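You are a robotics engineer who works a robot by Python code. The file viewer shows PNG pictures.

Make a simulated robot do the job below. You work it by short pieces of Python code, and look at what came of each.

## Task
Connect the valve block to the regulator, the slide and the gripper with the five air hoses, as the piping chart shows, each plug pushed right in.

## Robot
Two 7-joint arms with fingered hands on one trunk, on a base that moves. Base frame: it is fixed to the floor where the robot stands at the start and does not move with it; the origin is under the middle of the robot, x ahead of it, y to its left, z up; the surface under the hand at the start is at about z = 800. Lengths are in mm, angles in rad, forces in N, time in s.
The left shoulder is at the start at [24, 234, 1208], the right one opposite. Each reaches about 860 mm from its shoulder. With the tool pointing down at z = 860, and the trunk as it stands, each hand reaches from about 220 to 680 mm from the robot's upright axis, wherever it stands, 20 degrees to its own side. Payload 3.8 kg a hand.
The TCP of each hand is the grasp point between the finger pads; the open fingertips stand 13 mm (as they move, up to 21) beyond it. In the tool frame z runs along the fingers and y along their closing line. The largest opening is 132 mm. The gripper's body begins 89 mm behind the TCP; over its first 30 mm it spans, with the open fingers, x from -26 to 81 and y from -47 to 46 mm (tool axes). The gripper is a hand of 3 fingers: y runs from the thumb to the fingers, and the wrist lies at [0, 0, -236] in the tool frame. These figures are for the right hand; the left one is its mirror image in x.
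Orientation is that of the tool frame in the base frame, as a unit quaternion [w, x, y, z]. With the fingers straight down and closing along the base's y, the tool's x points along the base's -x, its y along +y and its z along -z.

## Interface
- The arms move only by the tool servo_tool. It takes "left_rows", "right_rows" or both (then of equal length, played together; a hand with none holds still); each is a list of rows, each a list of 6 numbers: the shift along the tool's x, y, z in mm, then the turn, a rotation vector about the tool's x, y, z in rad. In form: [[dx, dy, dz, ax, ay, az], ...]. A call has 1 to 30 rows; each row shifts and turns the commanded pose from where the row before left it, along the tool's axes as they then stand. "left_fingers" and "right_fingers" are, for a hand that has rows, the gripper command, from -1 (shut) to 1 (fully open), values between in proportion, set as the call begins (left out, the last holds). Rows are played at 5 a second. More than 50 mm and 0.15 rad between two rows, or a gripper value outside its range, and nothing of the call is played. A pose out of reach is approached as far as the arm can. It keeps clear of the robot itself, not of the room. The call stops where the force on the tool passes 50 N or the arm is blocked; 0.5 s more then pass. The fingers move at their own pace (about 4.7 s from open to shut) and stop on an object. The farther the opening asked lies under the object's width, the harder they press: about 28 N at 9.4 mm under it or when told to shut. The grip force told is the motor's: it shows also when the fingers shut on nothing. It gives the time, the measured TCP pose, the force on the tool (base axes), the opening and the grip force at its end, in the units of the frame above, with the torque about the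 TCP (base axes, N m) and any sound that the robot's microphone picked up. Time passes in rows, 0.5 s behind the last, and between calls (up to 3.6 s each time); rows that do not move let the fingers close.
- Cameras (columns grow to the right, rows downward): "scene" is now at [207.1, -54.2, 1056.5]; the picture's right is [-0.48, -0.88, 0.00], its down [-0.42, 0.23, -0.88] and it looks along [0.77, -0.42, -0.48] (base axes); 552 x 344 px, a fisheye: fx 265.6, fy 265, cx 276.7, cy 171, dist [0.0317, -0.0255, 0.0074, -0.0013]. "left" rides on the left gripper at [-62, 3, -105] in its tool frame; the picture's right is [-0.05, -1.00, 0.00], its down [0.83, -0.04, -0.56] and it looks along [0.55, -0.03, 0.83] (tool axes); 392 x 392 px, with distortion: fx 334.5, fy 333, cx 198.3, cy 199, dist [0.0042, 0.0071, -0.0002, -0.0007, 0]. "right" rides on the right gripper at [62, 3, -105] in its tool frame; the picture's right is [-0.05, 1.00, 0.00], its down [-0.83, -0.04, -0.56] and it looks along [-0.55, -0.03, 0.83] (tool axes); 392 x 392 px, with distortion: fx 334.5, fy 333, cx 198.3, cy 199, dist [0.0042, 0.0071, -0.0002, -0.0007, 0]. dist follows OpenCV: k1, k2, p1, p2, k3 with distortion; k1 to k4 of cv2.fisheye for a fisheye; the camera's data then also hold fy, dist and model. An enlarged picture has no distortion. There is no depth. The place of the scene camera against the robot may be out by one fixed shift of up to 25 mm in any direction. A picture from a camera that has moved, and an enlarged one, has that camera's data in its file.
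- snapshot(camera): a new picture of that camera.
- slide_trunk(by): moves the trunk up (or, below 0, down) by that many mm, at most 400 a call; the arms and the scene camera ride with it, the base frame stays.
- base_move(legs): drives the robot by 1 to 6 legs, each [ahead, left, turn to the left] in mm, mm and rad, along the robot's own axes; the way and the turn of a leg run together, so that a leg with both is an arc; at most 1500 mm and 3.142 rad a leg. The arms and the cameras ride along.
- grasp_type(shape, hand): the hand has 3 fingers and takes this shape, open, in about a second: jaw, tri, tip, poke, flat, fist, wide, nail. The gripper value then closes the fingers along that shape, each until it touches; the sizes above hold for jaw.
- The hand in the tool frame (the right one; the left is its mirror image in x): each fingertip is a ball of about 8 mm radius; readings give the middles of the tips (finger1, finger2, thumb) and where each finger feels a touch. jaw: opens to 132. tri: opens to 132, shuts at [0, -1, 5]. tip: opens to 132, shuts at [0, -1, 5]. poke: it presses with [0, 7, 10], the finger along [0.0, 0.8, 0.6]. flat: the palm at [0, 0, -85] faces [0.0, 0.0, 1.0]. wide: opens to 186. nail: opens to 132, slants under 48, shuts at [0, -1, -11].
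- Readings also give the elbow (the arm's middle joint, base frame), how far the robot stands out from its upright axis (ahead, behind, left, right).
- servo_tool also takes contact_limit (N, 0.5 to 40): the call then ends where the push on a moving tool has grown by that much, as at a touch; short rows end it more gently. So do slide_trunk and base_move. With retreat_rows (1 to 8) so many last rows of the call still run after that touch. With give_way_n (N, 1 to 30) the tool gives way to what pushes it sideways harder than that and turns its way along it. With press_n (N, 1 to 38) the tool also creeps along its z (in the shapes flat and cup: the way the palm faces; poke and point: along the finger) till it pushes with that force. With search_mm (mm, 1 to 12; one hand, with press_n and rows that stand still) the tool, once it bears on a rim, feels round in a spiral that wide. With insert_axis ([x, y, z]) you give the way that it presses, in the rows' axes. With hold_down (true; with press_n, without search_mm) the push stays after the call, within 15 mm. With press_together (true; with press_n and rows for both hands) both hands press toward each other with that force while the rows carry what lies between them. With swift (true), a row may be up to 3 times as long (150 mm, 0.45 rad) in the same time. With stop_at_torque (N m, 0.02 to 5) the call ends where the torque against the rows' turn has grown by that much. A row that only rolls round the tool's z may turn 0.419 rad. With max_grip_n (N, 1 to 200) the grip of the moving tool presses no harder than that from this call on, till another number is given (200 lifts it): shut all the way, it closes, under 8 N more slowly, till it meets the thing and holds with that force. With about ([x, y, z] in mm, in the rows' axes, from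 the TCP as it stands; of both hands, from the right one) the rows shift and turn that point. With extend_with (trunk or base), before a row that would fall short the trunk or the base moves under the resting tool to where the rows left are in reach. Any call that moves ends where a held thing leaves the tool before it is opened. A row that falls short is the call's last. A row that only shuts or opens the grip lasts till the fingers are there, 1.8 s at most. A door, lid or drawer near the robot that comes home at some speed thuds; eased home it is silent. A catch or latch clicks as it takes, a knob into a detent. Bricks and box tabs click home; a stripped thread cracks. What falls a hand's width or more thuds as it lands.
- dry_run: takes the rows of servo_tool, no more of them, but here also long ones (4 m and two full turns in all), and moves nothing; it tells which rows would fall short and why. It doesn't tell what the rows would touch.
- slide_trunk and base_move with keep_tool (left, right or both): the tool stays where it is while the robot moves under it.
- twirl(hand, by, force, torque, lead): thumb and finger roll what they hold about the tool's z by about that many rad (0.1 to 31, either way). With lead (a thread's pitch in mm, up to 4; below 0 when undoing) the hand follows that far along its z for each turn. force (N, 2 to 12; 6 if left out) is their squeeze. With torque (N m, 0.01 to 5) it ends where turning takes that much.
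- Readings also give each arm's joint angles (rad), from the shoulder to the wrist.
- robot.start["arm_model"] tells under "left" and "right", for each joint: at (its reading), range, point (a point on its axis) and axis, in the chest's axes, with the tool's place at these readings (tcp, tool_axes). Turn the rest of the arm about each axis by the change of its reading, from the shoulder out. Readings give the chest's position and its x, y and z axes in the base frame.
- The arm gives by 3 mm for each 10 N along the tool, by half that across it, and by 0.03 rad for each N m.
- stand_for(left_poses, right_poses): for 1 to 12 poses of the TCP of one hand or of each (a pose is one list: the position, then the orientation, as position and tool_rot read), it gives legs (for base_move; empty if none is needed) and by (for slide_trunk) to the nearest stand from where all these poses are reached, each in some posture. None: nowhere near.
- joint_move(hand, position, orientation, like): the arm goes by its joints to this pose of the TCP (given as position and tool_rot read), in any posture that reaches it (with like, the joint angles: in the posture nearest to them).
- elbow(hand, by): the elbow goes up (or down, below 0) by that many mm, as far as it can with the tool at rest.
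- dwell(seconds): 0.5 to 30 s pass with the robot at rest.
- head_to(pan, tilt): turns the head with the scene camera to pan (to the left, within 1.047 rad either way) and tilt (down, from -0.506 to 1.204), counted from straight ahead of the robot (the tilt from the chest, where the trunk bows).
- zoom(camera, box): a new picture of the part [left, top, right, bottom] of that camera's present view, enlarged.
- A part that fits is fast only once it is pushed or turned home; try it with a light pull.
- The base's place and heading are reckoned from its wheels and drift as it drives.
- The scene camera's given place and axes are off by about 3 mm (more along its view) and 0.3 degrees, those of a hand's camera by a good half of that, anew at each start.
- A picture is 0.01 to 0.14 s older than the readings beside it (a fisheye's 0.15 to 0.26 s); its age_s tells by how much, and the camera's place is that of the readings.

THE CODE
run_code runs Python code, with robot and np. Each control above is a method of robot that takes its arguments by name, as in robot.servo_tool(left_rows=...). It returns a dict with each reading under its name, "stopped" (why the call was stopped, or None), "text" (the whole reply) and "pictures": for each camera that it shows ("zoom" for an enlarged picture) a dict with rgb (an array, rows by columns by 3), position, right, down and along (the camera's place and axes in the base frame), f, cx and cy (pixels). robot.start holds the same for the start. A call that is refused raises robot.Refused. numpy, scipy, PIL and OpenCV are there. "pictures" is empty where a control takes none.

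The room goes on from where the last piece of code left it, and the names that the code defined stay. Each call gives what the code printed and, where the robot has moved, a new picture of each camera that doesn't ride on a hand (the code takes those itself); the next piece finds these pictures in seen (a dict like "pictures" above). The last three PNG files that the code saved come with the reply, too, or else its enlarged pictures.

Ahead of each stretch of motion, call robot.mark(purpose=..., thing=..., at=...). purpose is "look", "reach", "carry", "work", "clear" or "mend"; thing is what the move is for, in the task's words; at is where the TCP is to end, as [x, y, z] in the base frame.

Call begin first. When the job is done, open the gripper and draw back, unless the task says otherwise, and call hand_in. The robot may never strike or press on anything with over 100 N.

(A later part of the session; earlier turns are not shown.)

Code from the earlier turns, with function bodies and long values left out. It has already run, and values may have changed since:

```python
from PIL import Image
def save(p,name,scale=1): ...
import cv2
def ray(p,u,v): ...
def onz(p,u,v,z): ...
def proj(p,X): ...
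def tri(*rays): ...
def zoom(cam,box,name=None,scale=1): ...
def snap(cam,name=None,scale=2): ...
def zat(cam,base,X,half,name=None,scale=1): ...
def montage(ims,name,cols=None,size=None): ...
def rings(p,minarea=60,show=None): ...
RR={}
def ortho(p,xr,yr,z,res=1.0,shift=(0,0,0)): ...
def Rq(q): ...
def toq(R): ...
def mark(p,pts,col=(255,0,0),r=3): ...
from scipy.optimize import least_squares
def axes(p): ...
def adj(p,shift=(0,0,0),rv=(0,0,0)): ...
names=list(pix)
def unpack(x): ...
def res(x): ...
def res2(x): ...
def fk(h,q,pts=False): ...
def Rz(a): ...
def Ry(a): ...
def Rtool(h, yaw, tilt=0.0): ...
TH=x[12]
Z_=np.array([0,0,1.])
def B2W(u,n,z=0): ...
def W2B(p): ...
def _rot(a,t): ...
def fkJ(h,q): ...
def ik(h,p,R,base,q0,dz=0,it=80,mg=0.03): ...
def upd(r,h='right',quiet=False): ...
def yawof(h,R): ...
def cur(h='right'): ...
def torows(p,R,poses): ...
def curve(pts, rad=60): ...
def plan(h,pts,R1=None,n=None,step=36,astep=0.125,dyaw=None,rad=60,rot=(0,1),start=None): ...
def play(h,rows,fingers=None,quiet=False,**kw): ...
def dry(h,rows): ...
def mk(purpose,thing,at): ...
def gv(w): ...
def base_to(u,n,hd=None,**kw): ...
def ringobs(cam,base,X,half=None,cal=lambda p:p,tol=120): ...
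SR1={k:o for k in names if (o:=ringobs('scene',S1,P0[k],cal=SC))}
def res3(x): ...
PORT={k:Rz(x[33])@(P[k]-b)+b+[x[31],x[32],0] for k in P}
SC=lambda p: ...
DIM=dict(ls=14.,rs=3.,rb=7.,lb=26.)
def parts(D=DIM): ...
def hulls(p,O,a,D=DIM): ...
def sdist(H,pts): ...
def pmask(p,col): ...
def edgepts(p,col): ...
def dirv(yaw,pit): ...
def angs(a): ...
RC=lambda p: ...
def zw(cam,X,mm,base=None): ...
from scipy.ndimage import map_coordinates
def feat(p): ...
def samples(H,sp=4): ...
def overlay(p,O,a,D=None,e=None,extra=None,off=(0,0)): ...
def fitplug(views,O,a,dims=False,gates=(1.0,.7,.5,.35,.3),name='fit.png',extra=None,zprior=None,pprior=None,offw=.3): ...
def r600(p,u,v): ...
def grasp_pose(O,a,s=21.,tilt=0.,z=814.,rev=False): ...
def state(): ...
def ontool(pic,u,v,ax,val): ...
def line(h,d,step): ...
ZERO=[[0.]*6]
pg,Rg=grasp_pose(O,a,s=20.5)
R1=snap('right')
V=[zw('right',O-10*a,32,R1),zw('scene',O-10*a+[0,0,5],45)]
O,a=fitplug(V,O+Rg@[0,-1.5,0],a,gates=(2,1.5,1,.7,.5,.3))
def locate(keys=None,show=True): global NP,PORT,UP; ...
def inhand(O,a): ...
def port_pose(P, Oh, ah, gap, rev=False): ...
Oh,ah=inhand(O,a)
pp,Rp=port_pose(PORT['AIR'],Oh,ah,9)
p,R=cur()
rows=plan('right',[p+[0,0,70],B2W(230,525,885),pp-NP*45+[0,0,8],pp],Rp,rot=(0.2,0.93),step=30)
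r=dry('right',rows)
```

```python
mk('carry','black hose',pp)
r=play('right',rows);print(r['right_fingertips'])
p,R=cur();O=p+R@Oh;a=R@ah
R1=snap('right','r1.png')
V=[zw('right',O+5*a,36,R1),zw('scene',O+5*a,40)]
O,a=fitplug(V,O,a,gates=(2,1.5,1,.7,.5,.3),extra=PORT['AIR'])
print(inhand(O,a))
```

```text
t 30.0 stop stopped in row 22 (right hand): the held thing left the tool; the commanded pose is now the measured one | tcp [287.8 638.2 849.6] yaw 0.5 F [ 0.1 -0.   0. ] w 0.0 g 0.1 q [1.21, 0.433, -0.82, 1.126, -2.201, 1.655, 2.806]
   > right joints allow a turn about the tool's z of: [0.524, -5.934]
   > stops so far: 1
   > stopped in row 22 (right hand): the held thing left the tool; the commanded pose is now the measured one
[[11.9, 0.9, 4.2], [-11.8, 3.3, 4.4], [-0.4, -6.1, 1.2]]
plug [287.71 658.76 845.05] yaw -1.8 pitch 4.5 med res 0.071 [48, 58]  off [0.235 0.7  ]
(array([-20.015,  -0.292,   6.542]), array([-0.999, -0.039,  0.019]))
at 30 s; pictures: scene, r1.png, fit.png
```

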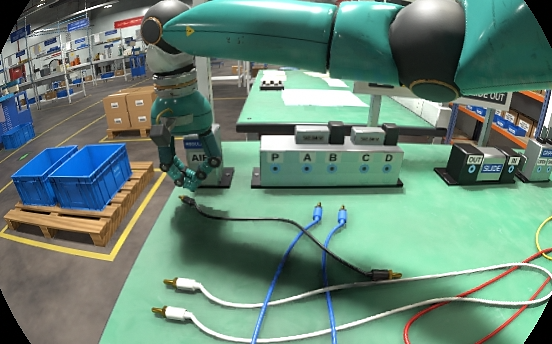

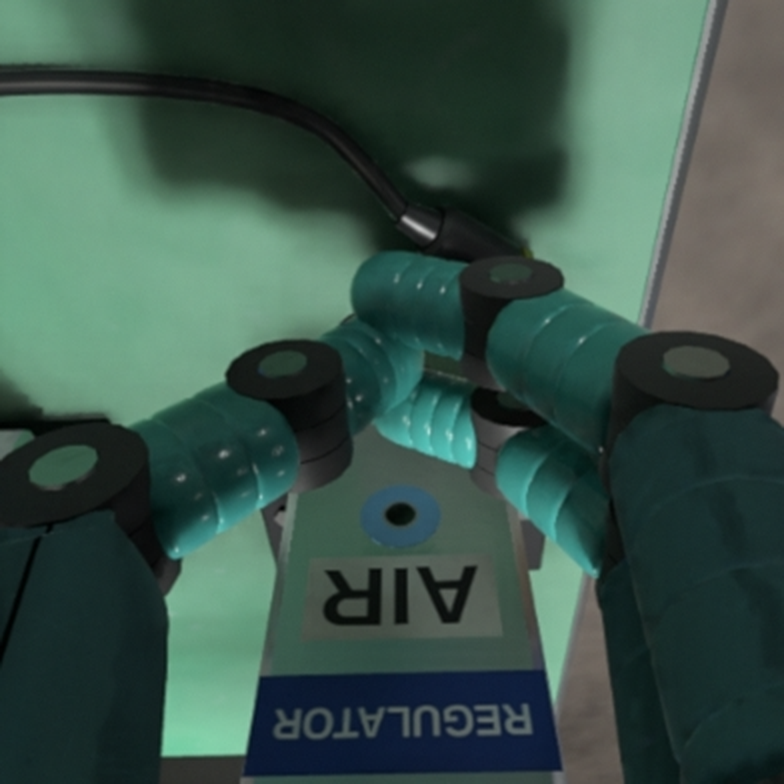

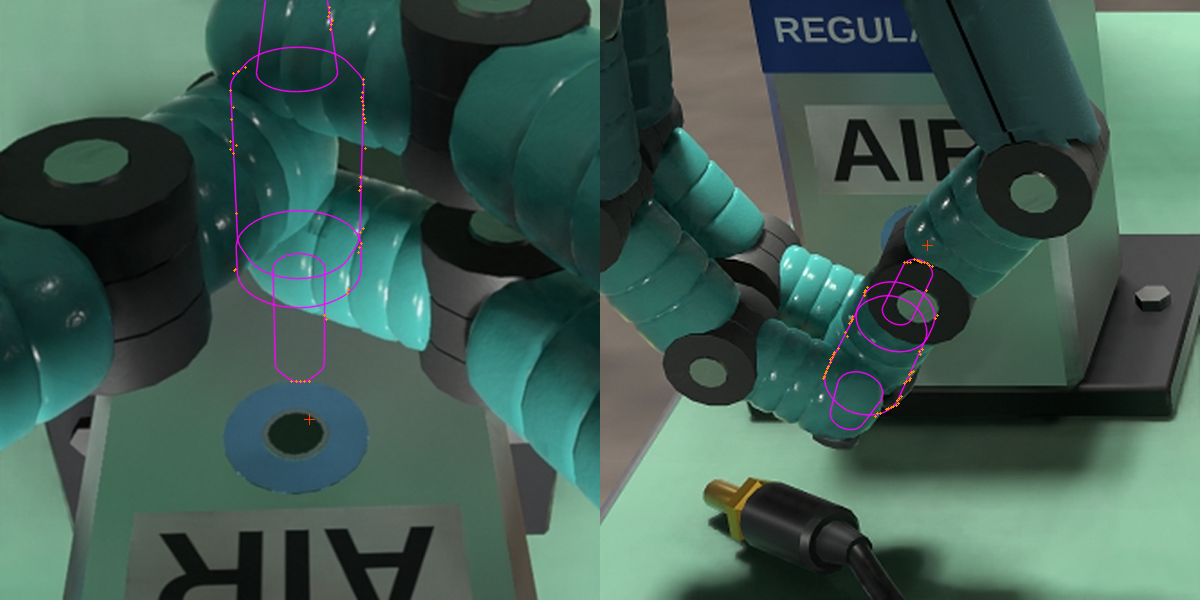

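```python
def ringedge(p,C,rad,gate):
    f=feat(p);A=np.linspace(0,2*np.pi,120,endpoint=False);D=np.outer(np.cos(A),UP)+np.outer(np.sin(A),Z_)
    P=proj(p,C+rad*D);tg=np.roll(P,-1,0)-np.roll(P,1,0);n=np.stack([tg[:,1],-tg[:,0]],1);n/=np.linalg.norm(n,axis=1)[:,None]
    n*=np.sign(np.sum(n*(P-P.mean(0)),1))[:,None]
    t=np.arange(-gate,gate+.01,.1);Q=P[:,None]+n[:,None]*t[None,:,None]
    im=cv2.GaussianBlur(np.asarray(p['rgb']).astype(np.float32),(0,0),0.7)
    sm=lambda c,Q:map_coordinates(im[...,c],[Q[...,1],Q[...,0]],order=1,mode='nearest')
    G=sm(2,Q-n[:,None])-sm(2,Q+n[:,None]);j=G.argmax(1);ii=np.arange(len(P));E=Q[ii,j]
    I=E-3*n;Oo=E+3*n;b,g,r_=sm(2,I),sm(1,I),sm(0,I)
    ok=(G[ii,j]>8)&(j>0)&(j<len(t)-1)&(b>1.08*g)&(g>1.12*r_)&(sm(2,Oo)<1.03*sm(1,Oo))&(sm(0,Oo)<1.0*sm(1,Oo))
    return E[ok]
def ringres(p,E,C,rad):
    d=((E[:,0]-p['cx'])/p['f'])[:,None]*p['right']+((E[:,1]-p['cy'])/p['f'])[:,None]*p['down']+p['along']
    X=p['position']+d*(np.dot(C-p['position'],NP)/(d@NP))[:,None]
    return np.linalg.norm(X-C,axis=1)-rad
def fitring(p,C,rad=9.,freer=False,gates=(14,8,4,2.5,2),w=0.003):
    C0_=np.array(C,float);x=np.r_[C0_,rad]
    for g in gates:
        E=ringedge(p,x[:3],x[3],g)
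        if len(E)<10: return None
        s=least_squares(lambda x:np.r_[ringres(p,E,x[:3],x[3]),(np.dot(x[:3]-C0_,NP) if freer else x[3]-rad)*np.full(30,5),(x[:3]-C0_)*w],x,loss='soft_l1',f_scale=.06);x=s.x
    return x[:3],x[3],len(E),np.median(abs(s.fun[:len(E)]))
for k in ['AIR','P','A','D','OUT']:
    print(k,fitring(SC(SR1[k][0]),PORT[k],freer=True))
for k in RR: print(k,fitring(adj(RR[k][0]),PORT[k],freer=True,gates=(25,14,8,4,2)))
c=fitring(V[0],PORT['AIR']+NP*2-UP*1.5);print(W2B(c[0]),c[1:])
def onz600(p,u,v,z):
    o,d=r600(p,u,v);return o+d*(z-o[2])/d[2]
T=onz600(V[1],712,490,807);E=onz600(V[1],862,549,807);a=(T-E)/np.linalg.norm(T-E);O=T-16*a
V=[zw('right',O-10*a,36),zw('scene',O-10*a,35)]
O,a=fitplug(V,O,a,gates=(2.5,2,1.5,1,.7,.5,.3))
```

```text
AIR (array([741.311,  40.244, 845.072]), np.float64(9.433239985102828), 120, np.float64(0.040224387583817744))
P (array([697.753, -82.118, 844.94 ]), np.float64(9.427665573724397), 120, np.float64(0.044603776341626045))
A (array([ 679.323, -133.889,  844.922]), np.float64(9.430511310690648), 120, np.float64(0.04457755062648072))
D (array([ 628.985, -275.296,  844.776]), np.float64(9.428204513490467), 120, np.float64(0.05295636060832365))
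OUT (array([ 558.451, -473.435,  844.711]), np.float64(9.524310053573947), 120, np.float64(0.049796122178397795))
OUT (array([ 558.388, -473.612,  849.356]), np.float64(9.482321757089787), 120, np.float64(0.04109872783752877))
IN (array([ 511.792, -604.506,  849.492]), np.float64(9.482709982146824), 120, np.float64(0.05143065551196191))
OPEN (array([ 466.873, -730.687,  849.531]), np.float64(9.368974039564593), 120, np.float64(0.04843247780301141))
D (array([ 628.374, -277.011,  849.056]), np.float64(9.40822941440643), 120, np.float64(0.05476108269647373))
[286.404 682.134 849.636] (np.float64(8.999933501565017), 92, np.float64(0.08094278443763869))
plug [312.25 643.02 804.6 ] yaw 67.6 pitch 7.9 med res 0.097 [77, 112]  off [-1.182 -1.299]
at 30 s; pictures: fit.png
```

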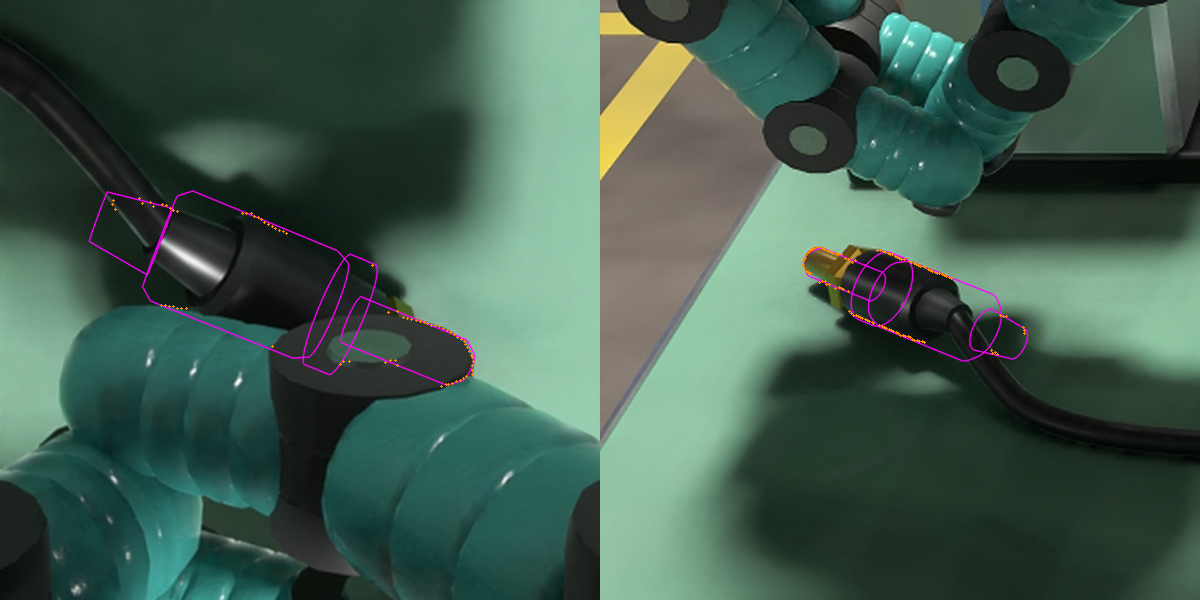

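```python
E,e_=tri(r600(V[0],160,228),r600(V[1],957,315));print(W2B(E),e_)
o,d=r600(V[1],812,260);ts=np.linspace(300,600,3000);P=o+ts[:,None]*d;L=np.linalg.norm(P-E,axis=1)
for i in np.where(np.diff(np.sign(L-49.4)))[0]: print(W2B(P[i]))
T=P[i];a=(T-E)/np.linalg.norm(T-E);O=T-16*a
O,a=fitplug(V,O,a,gates=(1.5,1,.7,.5,.3))
S1=snap('scene','s1.png',2.5)
print(fitring(zw('right',PORT['AIR'],25),PORT['AIR']+NP*2-UP*1.5,rad=9.45))
print(W2B(onz(SC(S1),175,190,800)),W2B(onz(SC(S1),120,300,800)))
```

```text
[290.239 626.057 812.19 ] [1.2694714168703425, 1.2694714168703252]
[301.667 593.016 847.115]
[329.724 654.578 804.369]
plug [317.75 647.47 804.42] yaw 52.5 pitch -8.5 med res 0.075 [57, 137]  off [-0.708 -0.51 ]
(array([743.284,  38.915, 845.493]), np.float64(9.44994072569656), 107, np.float64(0.06725510274388391))
[348.919 683.546 800.   ] [347.948 433.238 800.   ]
at 30 s; pictures: fit.png, s1.png
```

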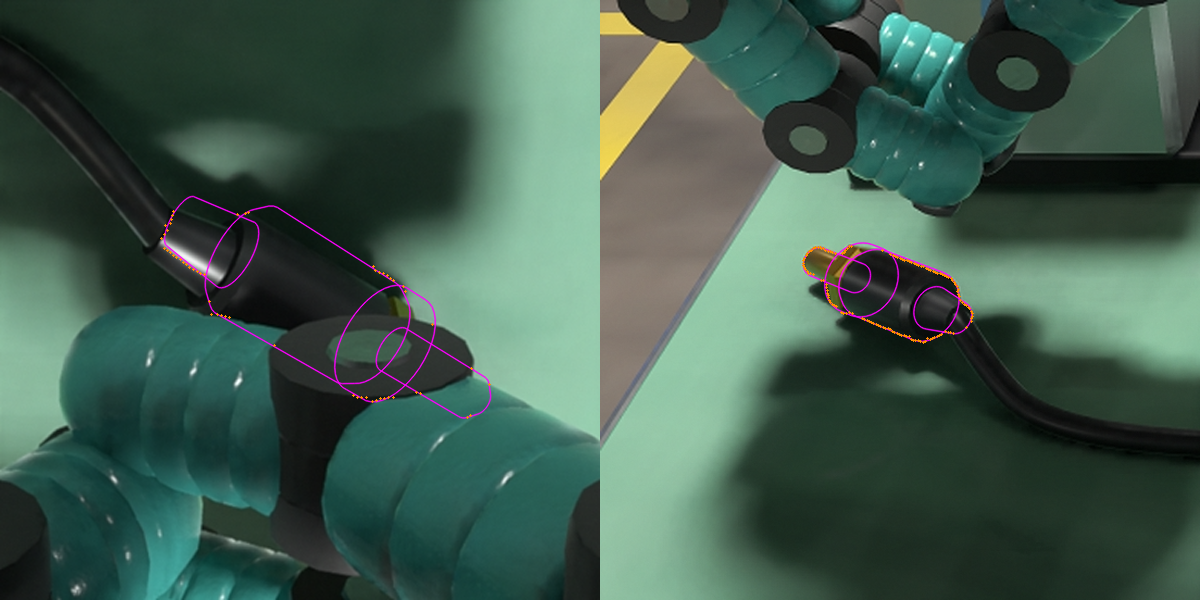

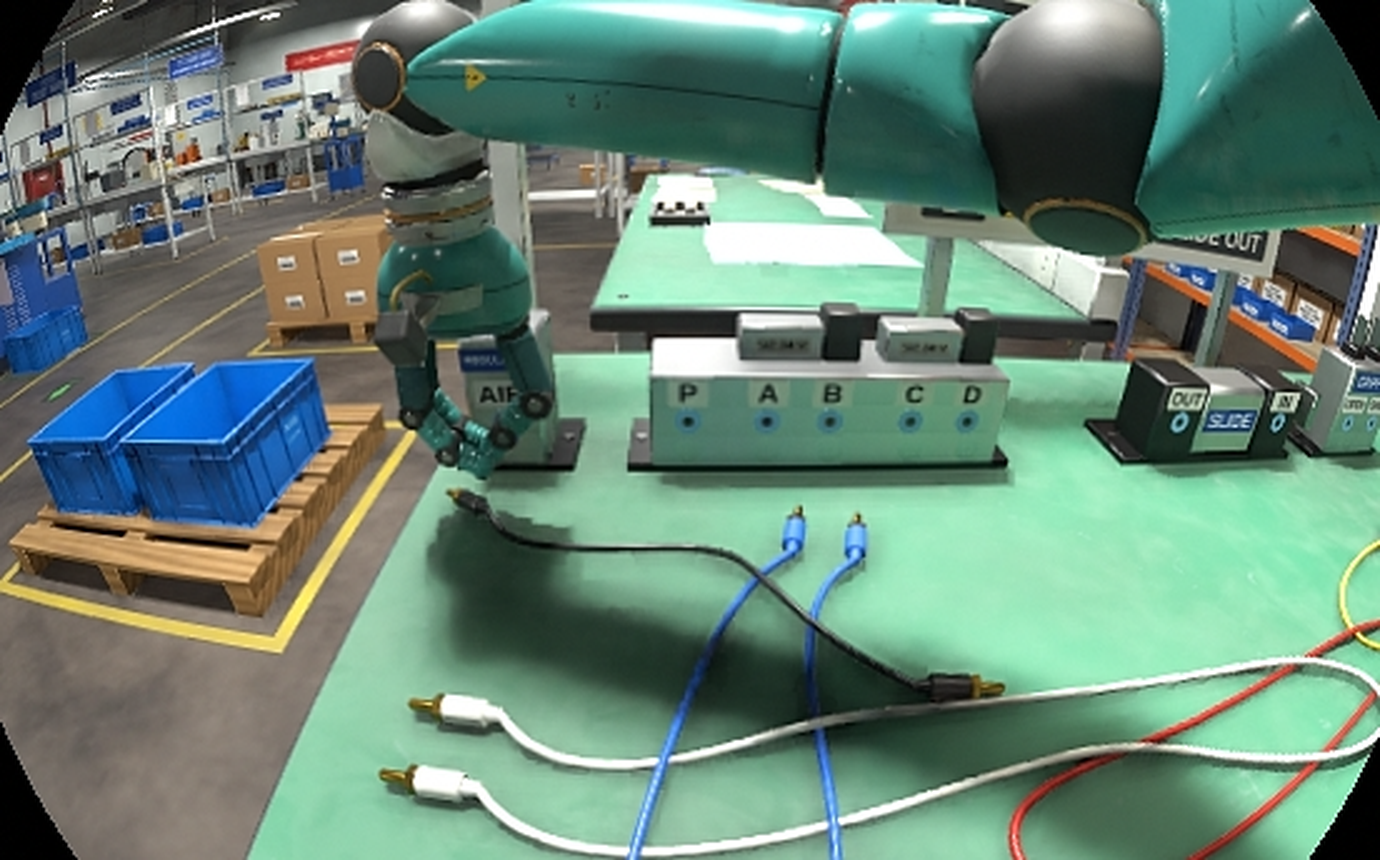

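```python
O=O+B2W(-1.3,1.8);OK1,aK1=O,a
Rg=Rtool('right',TH+np.radians(28));pg=O-21*a;pg[2]=836
mk('mend','black hose',pg)
r=upd(robot.grasp_type(shape='nail',hand='right'));print(r['right_fingertips'])
rows=plan('right',[pg-NP*3+[0,0,2]],Rtool('right',TH+np.radians(18)),n=18,rot=(0.6,1))
r=play('right',rows,fingers=gv(27),max_grip_n=20.);print(r['right_fingertips'])
R1=snap('right','r1.png')
p,R=cur()
V=[zw('right',O-10*a,45,R1),zw('scene',p+[0,0,10],70)]
montage([overlay(v,O,a,extra=p+np.array(r['right_fingertips'])@R.T) for v in V],'fit.png')
```

```text
t 30.9 stop None | tcp [287.6 638.2 849.5] yaw 0.5 F [-0.1  0.6 -0.1] w 131.7 g 0.0 q [1.208, 0.435, -0.82, 1.126, -2.201, 1.655, 2.808]
   > stops so far: 1
[[11.7, 72.4, 6.0], [-11.6, 68.9, 7.0], [-0.1, -71.1, 6.7]]
t 36.7 stop None | tcp [300.7 634.3 837.6] yaw 17.9 F [0.3 0.4 0.6] w 28.6 g 0.1 q [1.257, 0.382, -0.841, 0.944, -2.101, 1.613, 2.426]
   > right joints allow a turn about the tool's z of: [0.873, -5.411]
   > stops so far: 1
[[11.3, 21.7, -10.0], [-12.5, 21.5, -10.1], [-0.1, -23.0, -12.5]]
at 37 s; pictures: scene, r1.png, fit.png
```

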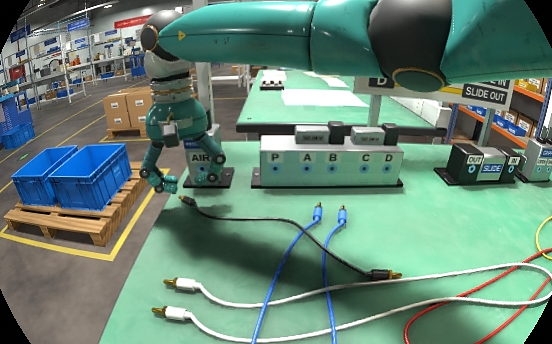

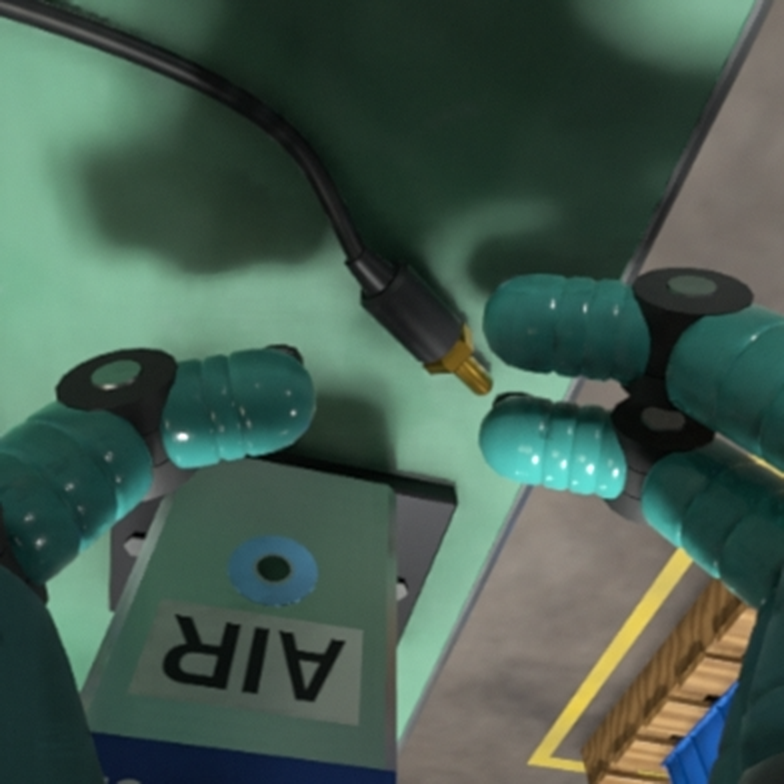

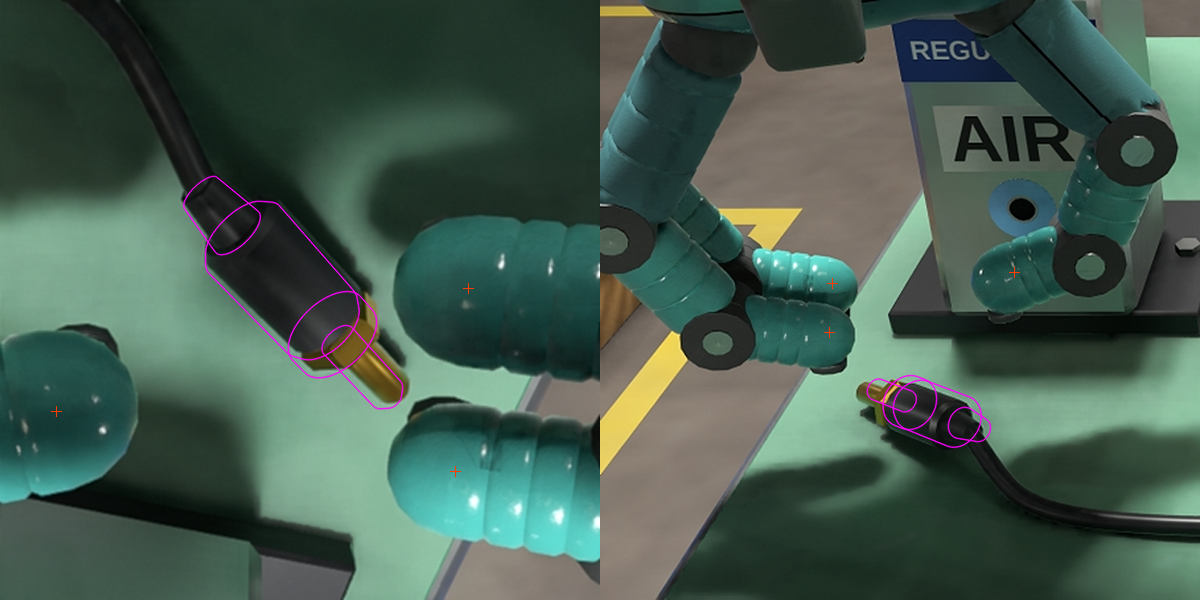

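```python
k=552/600
print('thumb PIP',ontool(V[1],537*k,151*k,0,11),'DIP',ontool(V[1],490*k,266*k,0,10),'F1 DIP',ontool(V[1],116*k,343*k,0,21.5),'F1 PIP',ontool(V[1],12*k,241*k,0,22.5))
print('nails',ontool(V[1],388*k,320*k,0,1),ontool(V[1],246*k,370*k,0,13), 'tips',ontool(V[1],405*k,277*k,0,0),ontool(V[1],222*k,335*k,0,11.5))
V=[zw('right',O-10*a,32),zw('scene',O-10*a,35)]
O,a=fitplug(V,O+UP*1.2,a,gates=(2,1.5,1,.7,.5,.3));print(inhand(O,a))
print('plate',W2B(onz(R1,456/2,486/2,806)))
```

```text
thumb PIP [ 11.    -56.309 -47.186] DIP [ 10.    -41.596 -16.483] F1 DIP [ 21.5    44.847 -17.774] F1 PIP [ 22.5    59.653 -48.133]
nails [  1.    -14.865  -0.111] [13.    19.664  0.481] tips [  0.    -20.704 -11.381] [11.5   23.427 -9.577]
plug [316.98 648.4  803.43] yaw 54.3 pitch -7.9 med res 0.052 [194, 143]  off [-2.177 -0.385]
(array([-18.472,  11.106,  34.192]), array([-0.797,  0.588,  0.138]))
plate [330.915 687.006 806.   ]
at 37 s; pictures: fit.png
```

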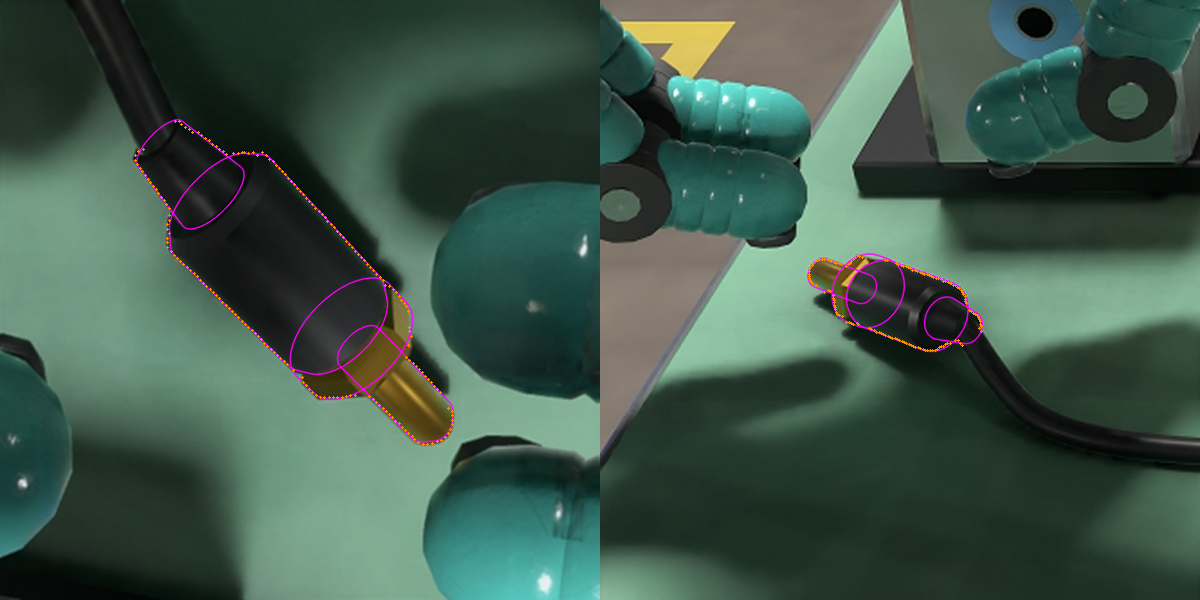

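```python
Rg=Rtool('right',TH+np.radians(32));pg=O-13.5*a-Rg@np.array([-6,-0.7,0]);pg[2]=801.5;print(W2B(pg))
mk('mend','black hose',pg)
r=play('right',plan('right',[pg],Rg,step=10,rot=(0,0.5)))
if not r['stopped']:
    r=play('right',ZERO*4,press_n=3.);print(r['right_fingertips'])
    r=play('right',ZERO*8,fingers=-1,max_grip_n=5.,press_n=3.);print(r['right_fingertips'])
p,R=cur()
V=[zw('right',p+R@[-8,0,-6],32),zw('scene',p+R@[-8,0,-6],40)]
O=p+R@[-19.5,0,-5];a=R@[-1,0,0]
montage([overlay(v,None,a,extra=O) for v in V],'fit.png')
```

```text
[303.528 635.148 801.5  ]
t 38.3 stop None | tcp [303.1 634.  802.2] yaw 31.9 F [0.4 0.3 0.3] w 28.6 g 0.1 q [1.253, 0.335, -0.897, 0.831, -2.094, 1.524, 2.143]
   > right joints allow a turn about the tool's z of: [0.873, -5.061]
   > stops so far: 1
t 39.4 stop None | tcp [302.5 634.1 798. ] yaw 31.9 F [ 0.2 -0.6  0.3] w 28.6 g 0.1 q [1.25, 0.33, -0.901, 0.819, -2.096, 1.513, 2.136]
   > left_mean force: [-0.02, 0.22, -0.14]
   > right_mean force: [0.0, -0.04, -0.03]
   > right_touch: [[8.5, 16.6, -2.7], [-15.3, 17.0, -3.2], -]
   > right joints allow a turn about the tool's z of: [0.873, -5.061]
   > stops so far: 1
[[11.6, 22.0, -10.5], [-12.5, 21.5, -10.1], [-0.1, -23.0, -12.5]]
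t 42.1 stop None | tcp [302.3 634.5 796.5] yaw 31.9 F [ 0.3 -0.1  2.8] w 9.9 g 4.7 q [1.248, 0.33, -0.901, 0.822, -2.098, 1.511, 2.138]
   > left_mean force: [0.12, -0.04, 0.32]
   > right_mean force: [0.16, 0.0, 2.51]
   > right_touch: [[9.9, 5.2, -10.9], [-11.6, 8.3, -8.0], [0.0, -10.0, -10.9]]
   > right joints allow a turn about the tool's z of: [0.873, -5.061]
   > stops so far: 1
[[11.9, 10.4, -10.7], [-11.9, 11.9, -11.0], [0.3, -16.0, -11.8]]
at 42 s; pictures: scene, fit.png
```

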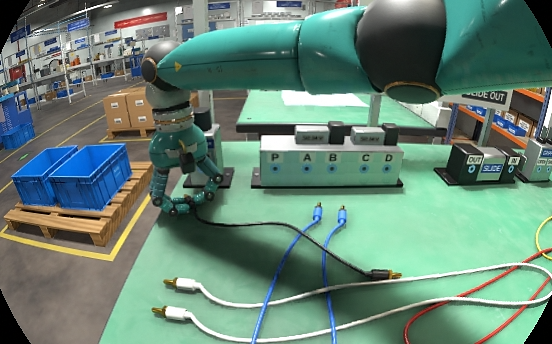

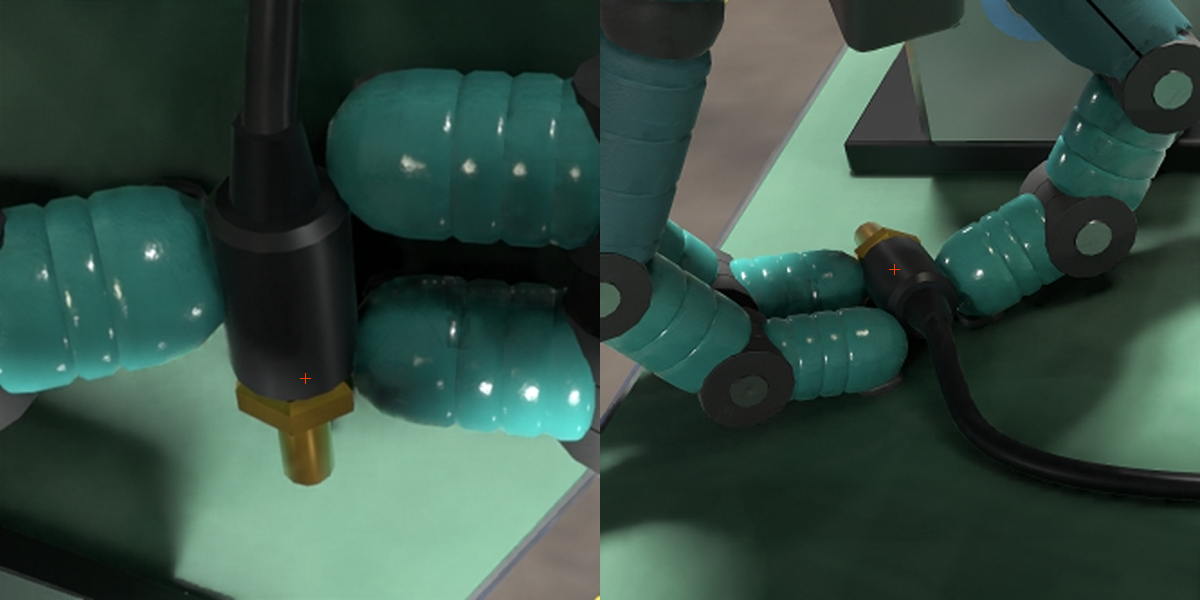

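```python
V=[zw('right',p+R@[-8,0,-6],32),zw('scene',p+R@[-8,0,-6],40)]
T,e1=tri(r600(V[0],307,475),r600(V[1],865,231));E,e2=tri(r600(V[0],268,122),r600(V[1],936,319));print(W2B(T),W2B(E),e1,e2,np.linalg.norm(T-E))
a=(T-E)/np.linalg.norm(T-E);O=T-16*a
O,a=fitplug(V,O,a,gates=(1.5,1,.7,.5,.3));print(inhand(O,a))
```

```text
[320.938 663.432 802.16 ] [292.579 619.548 812.529] [1.1098665449071135, 1.1098665449071248] [0.9214556082304713, 0.9214556082304665] 53.26853624670185
plug [312.06 651.32 802.6 ] yaw 33.2 pitch -8.5 med res 0.061 [125, 89]  off [-1.611 -0.503]
(array([-19.376,  -0.664,  -6.186]), array([-0.989,  0.023,  0.143]))
at 42 s; pictures: fit.png
```

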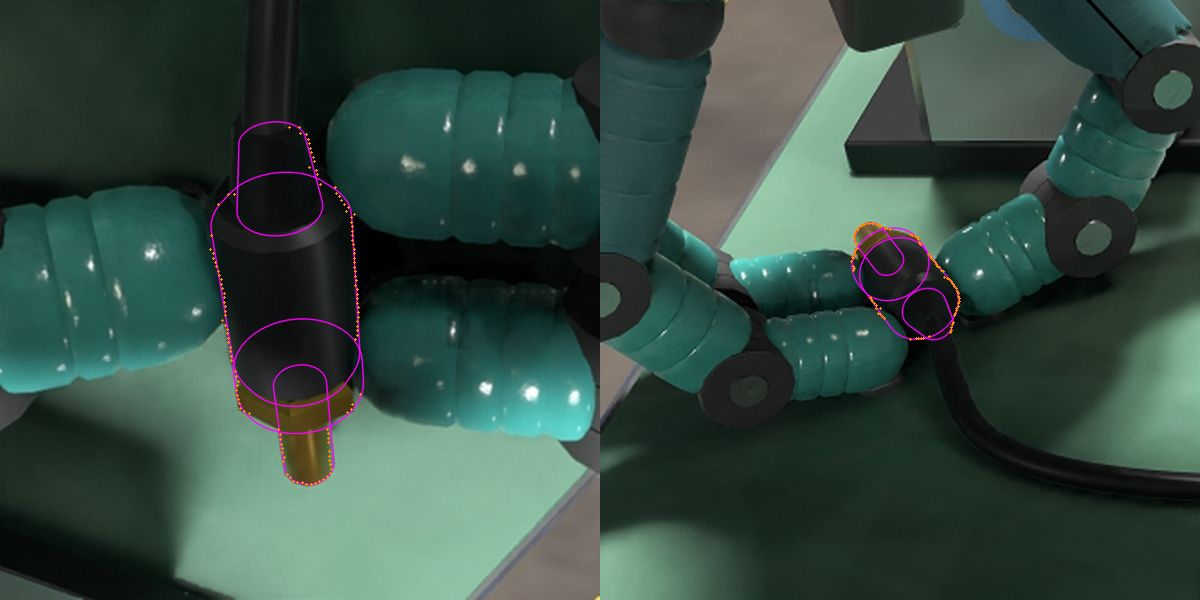

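```python
RAD=9.48
Oh,ah=np.array([-19.0,-0.9,-7.2]),np.array([-0.985,0.04,0.17]);ah/=np.linalg.norm(ah)
PH=B2W(286.0,687.5,845.2)
pp,Rp=port_pose(PH,Oh,ah,8);print(W2B(pp))
p,R=cur();mk('carry','black hose',pp)
r=play('right',plan('right',[p+[0,0,40],pp],Rp,rot=(0.25,0.95),step=10,rad=25),max_grip_n=7.);print(r['right_fingertips'])
def measure(port,Pg,Oh,ah,gates=(2,1.5,1,.7,.5,.3),usescene=True):
    p,R=cur();O=p+R@Oh;a=R@ah
    v0=zw('right',O+3*a,38);c=fitring(v0,Pg,RAD,gates=(25,14,8,4,2.5,2));print('ring hand',W2B(c[0]).round(2),c[2:]);C=c[0]
    V=[v0]
    if usescene:
        v1=zw('scene',O+5*a,36);c1=fitring(v1,PORT[port],RAD,freer=False,gates=(10,6,4,2.5,2),w=0.05)
        Cs=c1[0] if c1 and c1[2]>35 else PORT[port];print('ring scene',W2B(Cs).round(2),c1 and c1[2:])
        d=Cs-v1['position'];d/=np.linalg.norm(d);sh=C-Cs;v1=adj(v1,sh-d*np.dot(sh,d));V.append(v1)
    O,a=fitplug(V,O,a,gates=gates,extra=C,offw=3.)
    T=O+a*DIM['ls']-C;print('tip-port (left,fwd,up)',np.array([T@UP,T@NP,T[2]]).round(2),'inhand',inhand(O,a))
    return C,O,a,V
C,O,a,V=measure('AIR',PH,Oh,ah)
```

```text
[287.579 646.151 834.873]
t 44.5 stop None | tcp [289.5 646.2 834.6] yaw -2.0 F [0.2 0.  0.4] w 8.1 g 7.4 q [1.189, 0.435, -0.864, 1.141, -2.262, 1.595, 2.878]
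   > right_touch: [[10.3, 3.4, -13.0], [-11.7, 5.6, -11.2], [0.1, -9.2, -11.6]]
   > right joints allow a turn about the tool's z of: [0.349, -5.934]
   > stops so far: 1
[[12.2, 9.6, -10.5], [-11.6, 10.7, -10.8], [0.5, -15.0, -12.2]]
ring hand [285.98 686.63 844.8 ] (33, np.float64(0.14070922416520304))
ring scene [289.63 688.59 842.65] (62, np.float64(0.07154686305139002))
plug [286.7  661.08 844.91] yaw 0.8 pitch 0.9 med res 0.082 [132, 105]  off [-0.05  0.02]
tip-port (left,fwd,up) [ 0.94 -9.65  0.35] inhand (array([-16.51 ,  -2.283,  -7.62 ]), array([-0.987,  0.048,  0.155]))
at 45 s; pictures: scene, fit.png
```

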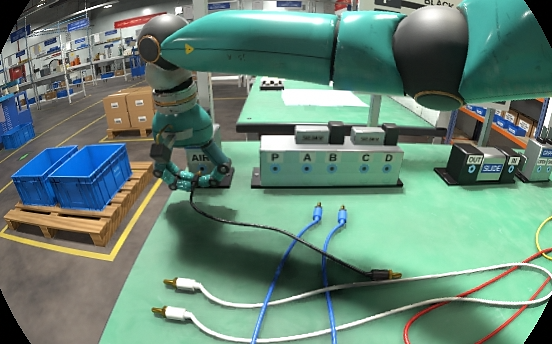

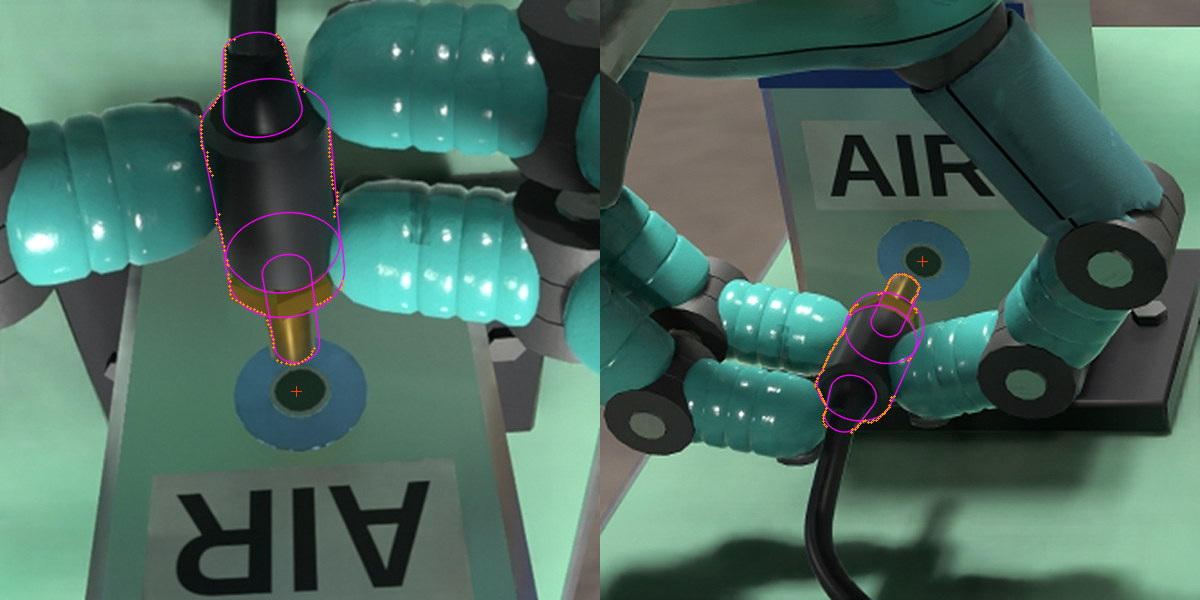

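```python
def ringedge(p,C,rad,gate):
    A=np.linspace(0,2*np.pi,120,endpoint=False);D=np.outer(np.cos(A),UP)+np.outer(np.sin(A),Z_)
    P=proj(p,C+rad*D);tg=np.roll(P,-1,0)-np.roll(P,1,0);n=np.stack([tg[:,1],-tg[:,0]],1);n/=np.linalg.norm(n,axis=1)[:,None]
    n*=np.sign(np.sum(n*(P-P.mean(0)),1))[:,None]
    t=np.arange(-gate,gate+.01,.1);Q=P[:,None]+n[:,None]*t[None,:,None]
    im=cv2.GaussianBlur(np.asarray(p['rgb']).astype(np.float32),(0,0),0.7)
    sm=lambda Q:np.stack([map_coordinates(im[...,c],[Q[...,1],Q[...,0]],order=1,mode='nearest') for c in range(3)],-1)
    cs=sm(proj(p,C+0.72*rad*D));good=(cs[:,2]>cs[:,1])&(cs[:,1]>cs[:,0])&(cs[:,0]>0.35*cs[:,2])
    if good.sum()<10: return np.zeros((0,2))
    col=np.median(cs[good],0)
    G=sm(Q-n[:,None])[...,2]-sm(Q+n[:,None])[...,2];j=G.argmax(1);ii=np.arange(len(P));E=Q[ii,j]
    ok=(G[ii,j]>6)&(j>0)&(j<len(t)-1)&(abs(np.log((sm(E-3*n)+5)/(col+5))).max(1)<0.22)
    return E[ok]
def findring(p,Pg):
    # coarse search for the blue annulus near its expected place
    im=cv2.GaussianBlur(np.asarray(p['rgb']).astype(np.float32),(0,0),1.);R,G,B=im.transpose(2,0,1)
    m=((B>1.02*G)&(B<1.45*G)&(G>1.1*R)&(R>0.35*B)&(B>50)).astype(np.float32)
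    A=np.linspace(0,2*np.pi,48,endpoint=False);D=np.outer(np.cos(A),UP)+np.outer(np.sin(A),Z_)
    s=np.dot(Pg-p['position'],p['along'])/p['f'];g=np.arange(-7,7.01,.35)/s;du,dv=[x.ravel() for x in np.meshgrid(g,g)];sc=0
    for rr,w in ((5.5,1),(8.6,1),(10.6,-1),(2.5,-1)):
        P=proj(p,Pg+rr*D);sc=sc+w*map_coordinates(m,[P[:,1][None]+dv[:,None],P[:,0][None]+du[:,None]],order=0).mean(1)
    i=sc.argmax();return Pg+s*(du[i]*p['right']+dv[i]*p['down'])
def measure(port,Pg,Oh,ah,gates=(1.5,1,.7,.5,.3),usescene=True,name='fit.png'):
    p,R=cur();O=p+R@Oh;a=R@ah
    v0=zw('right',O+1*a,37);c=fitring(v0,findring(v0,Pg),RAD,gates=(10,6,4,2.5,2));print('ring hand',W2B(c[0]).round(2),c[2],round(c[3],3));C=c[0]
    V=[v0]
    if usescene:
        v1=zw('scene',O+0*a,36);c1=fitring(v1,PORT[port],RAD,freer=True,gates=(7,4,2.5,2),w=0.05)
        Cs=c1[0] if c1 and c1[2]>35 else PORT[port];print('ring scene',W2B(Cs).round(2),c1 and np.round(c1[1:],2))
        d=Cs-v1['position'];d/=np.linalg.norm(d);sh=C-Cs;v1=adj(v1,sh-d*np.dot(sh,d));V.append(v1)
    O,a=fitplug(V,O,a,gates=gates,extra=C,offw=3.,name=name)
    T=O+a*DIM['ls']-C;print('tip-port (left,fwd,up)',np.array([T@UP,T@NP,T[2]]).round(2),'inhand',inhand(O,a))
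    return C,O,a,V
Oh,ah=inhand(O,a)
C,O,a,V=measure('AIR',PH,Oh,ah);Oh,ah=inhand(O,a)
pp,Rp=port_pose(C,Oh,ah,2.5);print(W2B(pp-cur()[0]))
if np.linalg.norm(pp-cur()[0]-7*NP)<3:
    mk('work','black hose',pp+NP*18)
    r=play('right',plan('right',[pp],Rp,step=3));print(r['right_fingertips'])
    C,O,a,V=measure('AIR',C,Oh,ah,name='fit2.png');Oh,ah=inhand(O,a)
```

```text
ring hand [286.69 683.1  847.21] 44 0.036
ring scene [288.21 684.74 844.72] [ 9.29 82.    0.09]
plug [286.08 660.88 845.41] yaw -0.6 pitch 0.4 med res 0.074 [106, 84]  off [-0.017 -0.016]
tip-port (left,fwd,up) [-0.77 -6.32 -1.68] inhand (array([-16.419,  -2.907,  -8.148]), array([-0.986,  0.024,  0.163]))
[0.411 3.704 1.89 ]
at 45 s; pictures: fit.png
```

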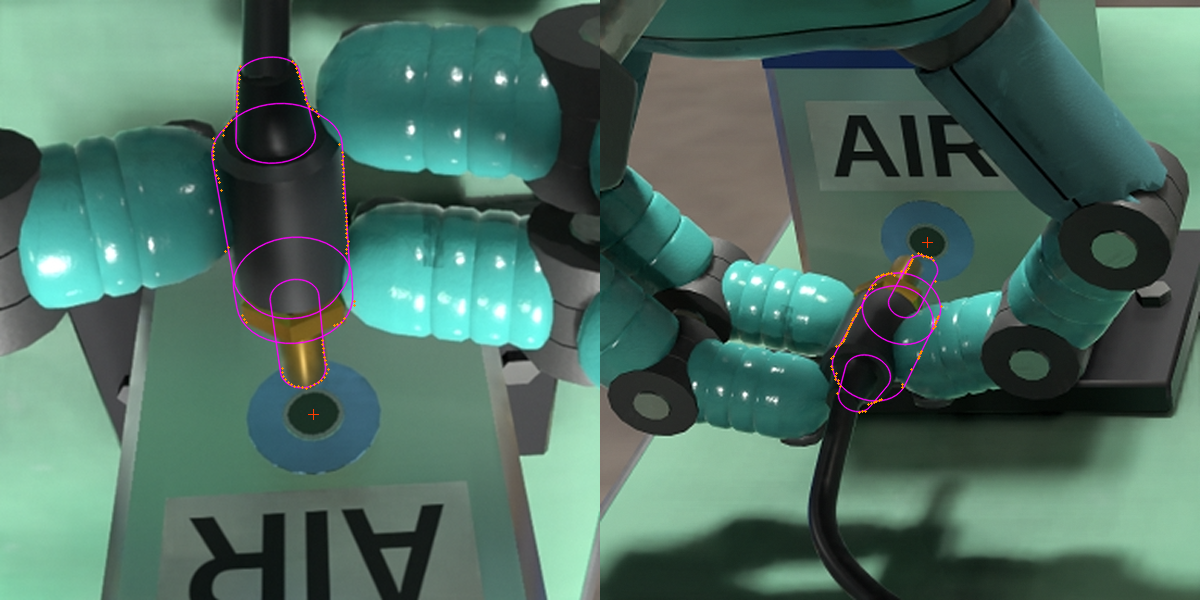

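```python
def ringedge(p,C,rad,gate):
    A=np.linspace(0,2*np.pi,120,endpoint=False);D=np.outer(np.cos(A),UP)+np.outer(np.sin(A),Z_)
    P=proj(p,C+rad*D);tg=np.roll(P,-1,0)-np.roll(P,1,0);n=np.stack([tg[:,1],-tg[:,0]],1);n/=np.linalg.norm(n,axis=1)[:,None]
    n*=np.sign(np.sum(n*(P-P.mean(0)),1))[:,None]
    t=np.arange(-gate,gate+.01,.1);Q=P[:,None]+n[:,None]*t[None,:,None]
    im=cv2.GaussianBlur(np.asarray(p['rgb']).astype(np.float32),(0,0),0.7)
    sm=lambda Q:np.stack([map_coordinates(im[...,c],[Q[...,1],Q[...,0]],order=1,mode='nearest') for c in range(3)],-1)
    G=sm(Q-n[:,None])[...,2]-sm(Q+n[:,None])[...,2];j=G.argmax(1);ii=np.arange(len(P));E=Q[ii,j]
    ci=sm(E-4*n);co=sm(E+4*n)
    ok=(G[ii,j]>5)&(j>0)&(j<len(t)-1)&(ci[:,2]>1.0*ci[:,1])&(ci[:,1]>1.05*ci[:,0])&(ci[:,0]>0.2*ci[:,2])&(co[:,2]/(co[:,1]+1)<ci[:,2]/ci[:,1]-.06)&(co[:,0]<co[:,1]+3)
    return E[ok]
def fitringz(p,C,gates=(8,5,3,2,2)):
    x=np.r_[C[:2],RAD];z=C[2]
    for g in gates:
        E=ringedge(p,np.r_[x[:2],z],x[2],g)
        if len(E)<12: return None
        s=least_squares(lambda x:np.r_[ringres(p,E,np.r_[x[:2],z],x[2]),np.full(6,(x[2]-9.43)*.8)],x,loss='cauchy',f_scale=.15);x=s.x
    return np.r_[x[:2],z],x[2],len(E),np.median(abs(s.fun[:len(E)]))
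def toz(p,X,z):
    d=X-p['position'];return p['position']+d*(z-p['position'][2])/d[2]
def coarse(p,O,a,rng=4.):
    s=np.dot(O-p['position'],p['along'])/p['f'];H=hulls(p,O,a);P,n,k=samples(H,0.7/s)
    f=feat(p);sg=max(1.,0.22/s);gx=np.stack([cv2.Sobel(cv2.GaussianBlur(c,(0,0),sg),-1,1,0) for c in f])/4*sg;gy=np.stack([cv2.Sobel(cv2.GaussianBlur(c,(0,0),sg),-1,0,1) for c in f])/4*sg
    g=np.arange(-rng,rng+.01,.25)/s;du,dv=[x.ravel() for x in np.meshgrid(g,g)];Hh=f.shape[1]
    ix=lambda P:(np.clip(np.rint(P[:,1][None]+dv[:,None]),0,Hh-1).astype(int),np.clip(np.rint(P[:,0][None]+du[:,None]),0,Hh-1).astype(int))
    iy,iu=ix(P);G=np.linalg.norm(gx[:,iy,iu]*n[:,0]+gy[:,iy,iu]*n[:,1],axis=0);w=np.array([1.5,.4,1,.6])[k]
    sc=(np.minimum(G,.3)*w).sum(1)/w.sum()/.3
    br=cv2.resize(pmask(p,'Y')[1].astype(np.float32),(Hh,Hh));iy,iu=ix(P[k<2]-n[k<2]*.8/s);sc+=.5*br[iy,iu].mean(1);iy,iu=ix(P[k<2]+n[k<2]*.8/s);sc-=.5*br[iy,iu].mean(1)
    i=sc.argmax();return O+s*(du[i]*p['right']+dv[i]*p['down'])
def coarse3(V,O,a,rng=4.,w=0.03):
    A=np.eye(3)*w;b=O*w
    for i,p in enumerate(V):
        d=coarse(p,O,a,rng)-p['position'];d/=np.linalg.norm(d);M=(np.eye(3)-np.outer(d,d))*(8 if i==0 else 1);A=A+M;b=b+M@p['position']
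    return np.linalg.solve(A,b)
def measure(port,Pg,Oh,ah,gates=(1.3,1,.7,.5,.3),usescene=True,name='fit.png',rng=4.):
    p,R=cur();O=p+R@Oh;a=R@ah
    v0=zw('right',O+1*a,37);c=fitringz(v0,toz(v0,findring(v0,Pg),Pg[2]));print('ring hand',W2B(c[0]).round(2),np.round(c[1:],2));C=c[0]
    V=[v0]
    if usescene:
        v1=zw('scene',O+0*a,36);c1=fitringz(v1,PORT[port])
        Cs=c1[0] if c1 and c1[2]>35 else PORT[port];print('ring scene',W2B(Cs).round(2),c1 and np.round(c1[1:],2))
        d=Cs-v1['position'];d/=np.linalg.norm(d);sh=C-Cs;v1=adj(v1,sh-d*np.dot(sh,d));V.append(v1)
    O=coarse3(V,O,a,rng)
    O,a=fitplug(V,O,a,gates=gates,extra=C,offw=3.,name=name)
    T=O+a*DIM['ls']-C;print('tip-port (left,fwd,up)',np.array([T@UP,T@NP,T[2]]).round(2),'inhand',inhand(O,a))
    return C,O,a,V
ah=np.array([-0.987,0.048,0.155])
C,O,a,V=measure('AIR',PH,Oh,ah);Oh,ah=inhand(O,a)
C,O,a,V=measure('AIR',PH,Oh,ah);Oh,ah=inhand(O,a)
_=measure('AIR',PH,Oh,ah,usescene=False,name=None)
```

```text
ring hand [286.49 686.11 845.2 ] [ 8.98 71.    0.06]
ring scene [288.19 684.89 845.05] [ 9.65 78.    0.09]
plug [286.83 659.77 846.05] yaw 0.1 pitch 2.0 med res 0.068 [99, 89]  off [ 0.    -0.019]
tip-port (left,fwd,up) [  0.38 -10.45   1.42] inhand (array([-15.403,  -2.199,  -8.966]), array([-0.99 ,  0.037,  0.135]))
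ring hand [286.51 686.1  845.2 ] [ 8.98 69.    0.05]
ring scene [287.88 684.13 845.05] [ 9.24 82.    0.09]
plug [287.08 659.31 846.1 ] yaw 1.2 pitch 0.0 med res 0.082 [97, 100]  off [-0.027  0.007]
tip-port (left,fwd,up) [  0.91 -10.89   0.91] inhand (array([-14.953,  -1.965,  -9.092]), array([-0.984,  0.056,  0.169]))
ring hand [286.09 685.75 845.2 ] [ 9.36 68.    0.13]
plug [286.12 663.72 842.51] yaw -0.0 pitch 3.9 med res 0.071 [149]  off []
tip-port (left,fwd,up) [ 0.03 -6.17 -1.61] inhand (array([-18.724,  -2.774,  -4.807]), array([-0.994,  0.034,  0.103]))
at 45 s; pictures: fit.png
```

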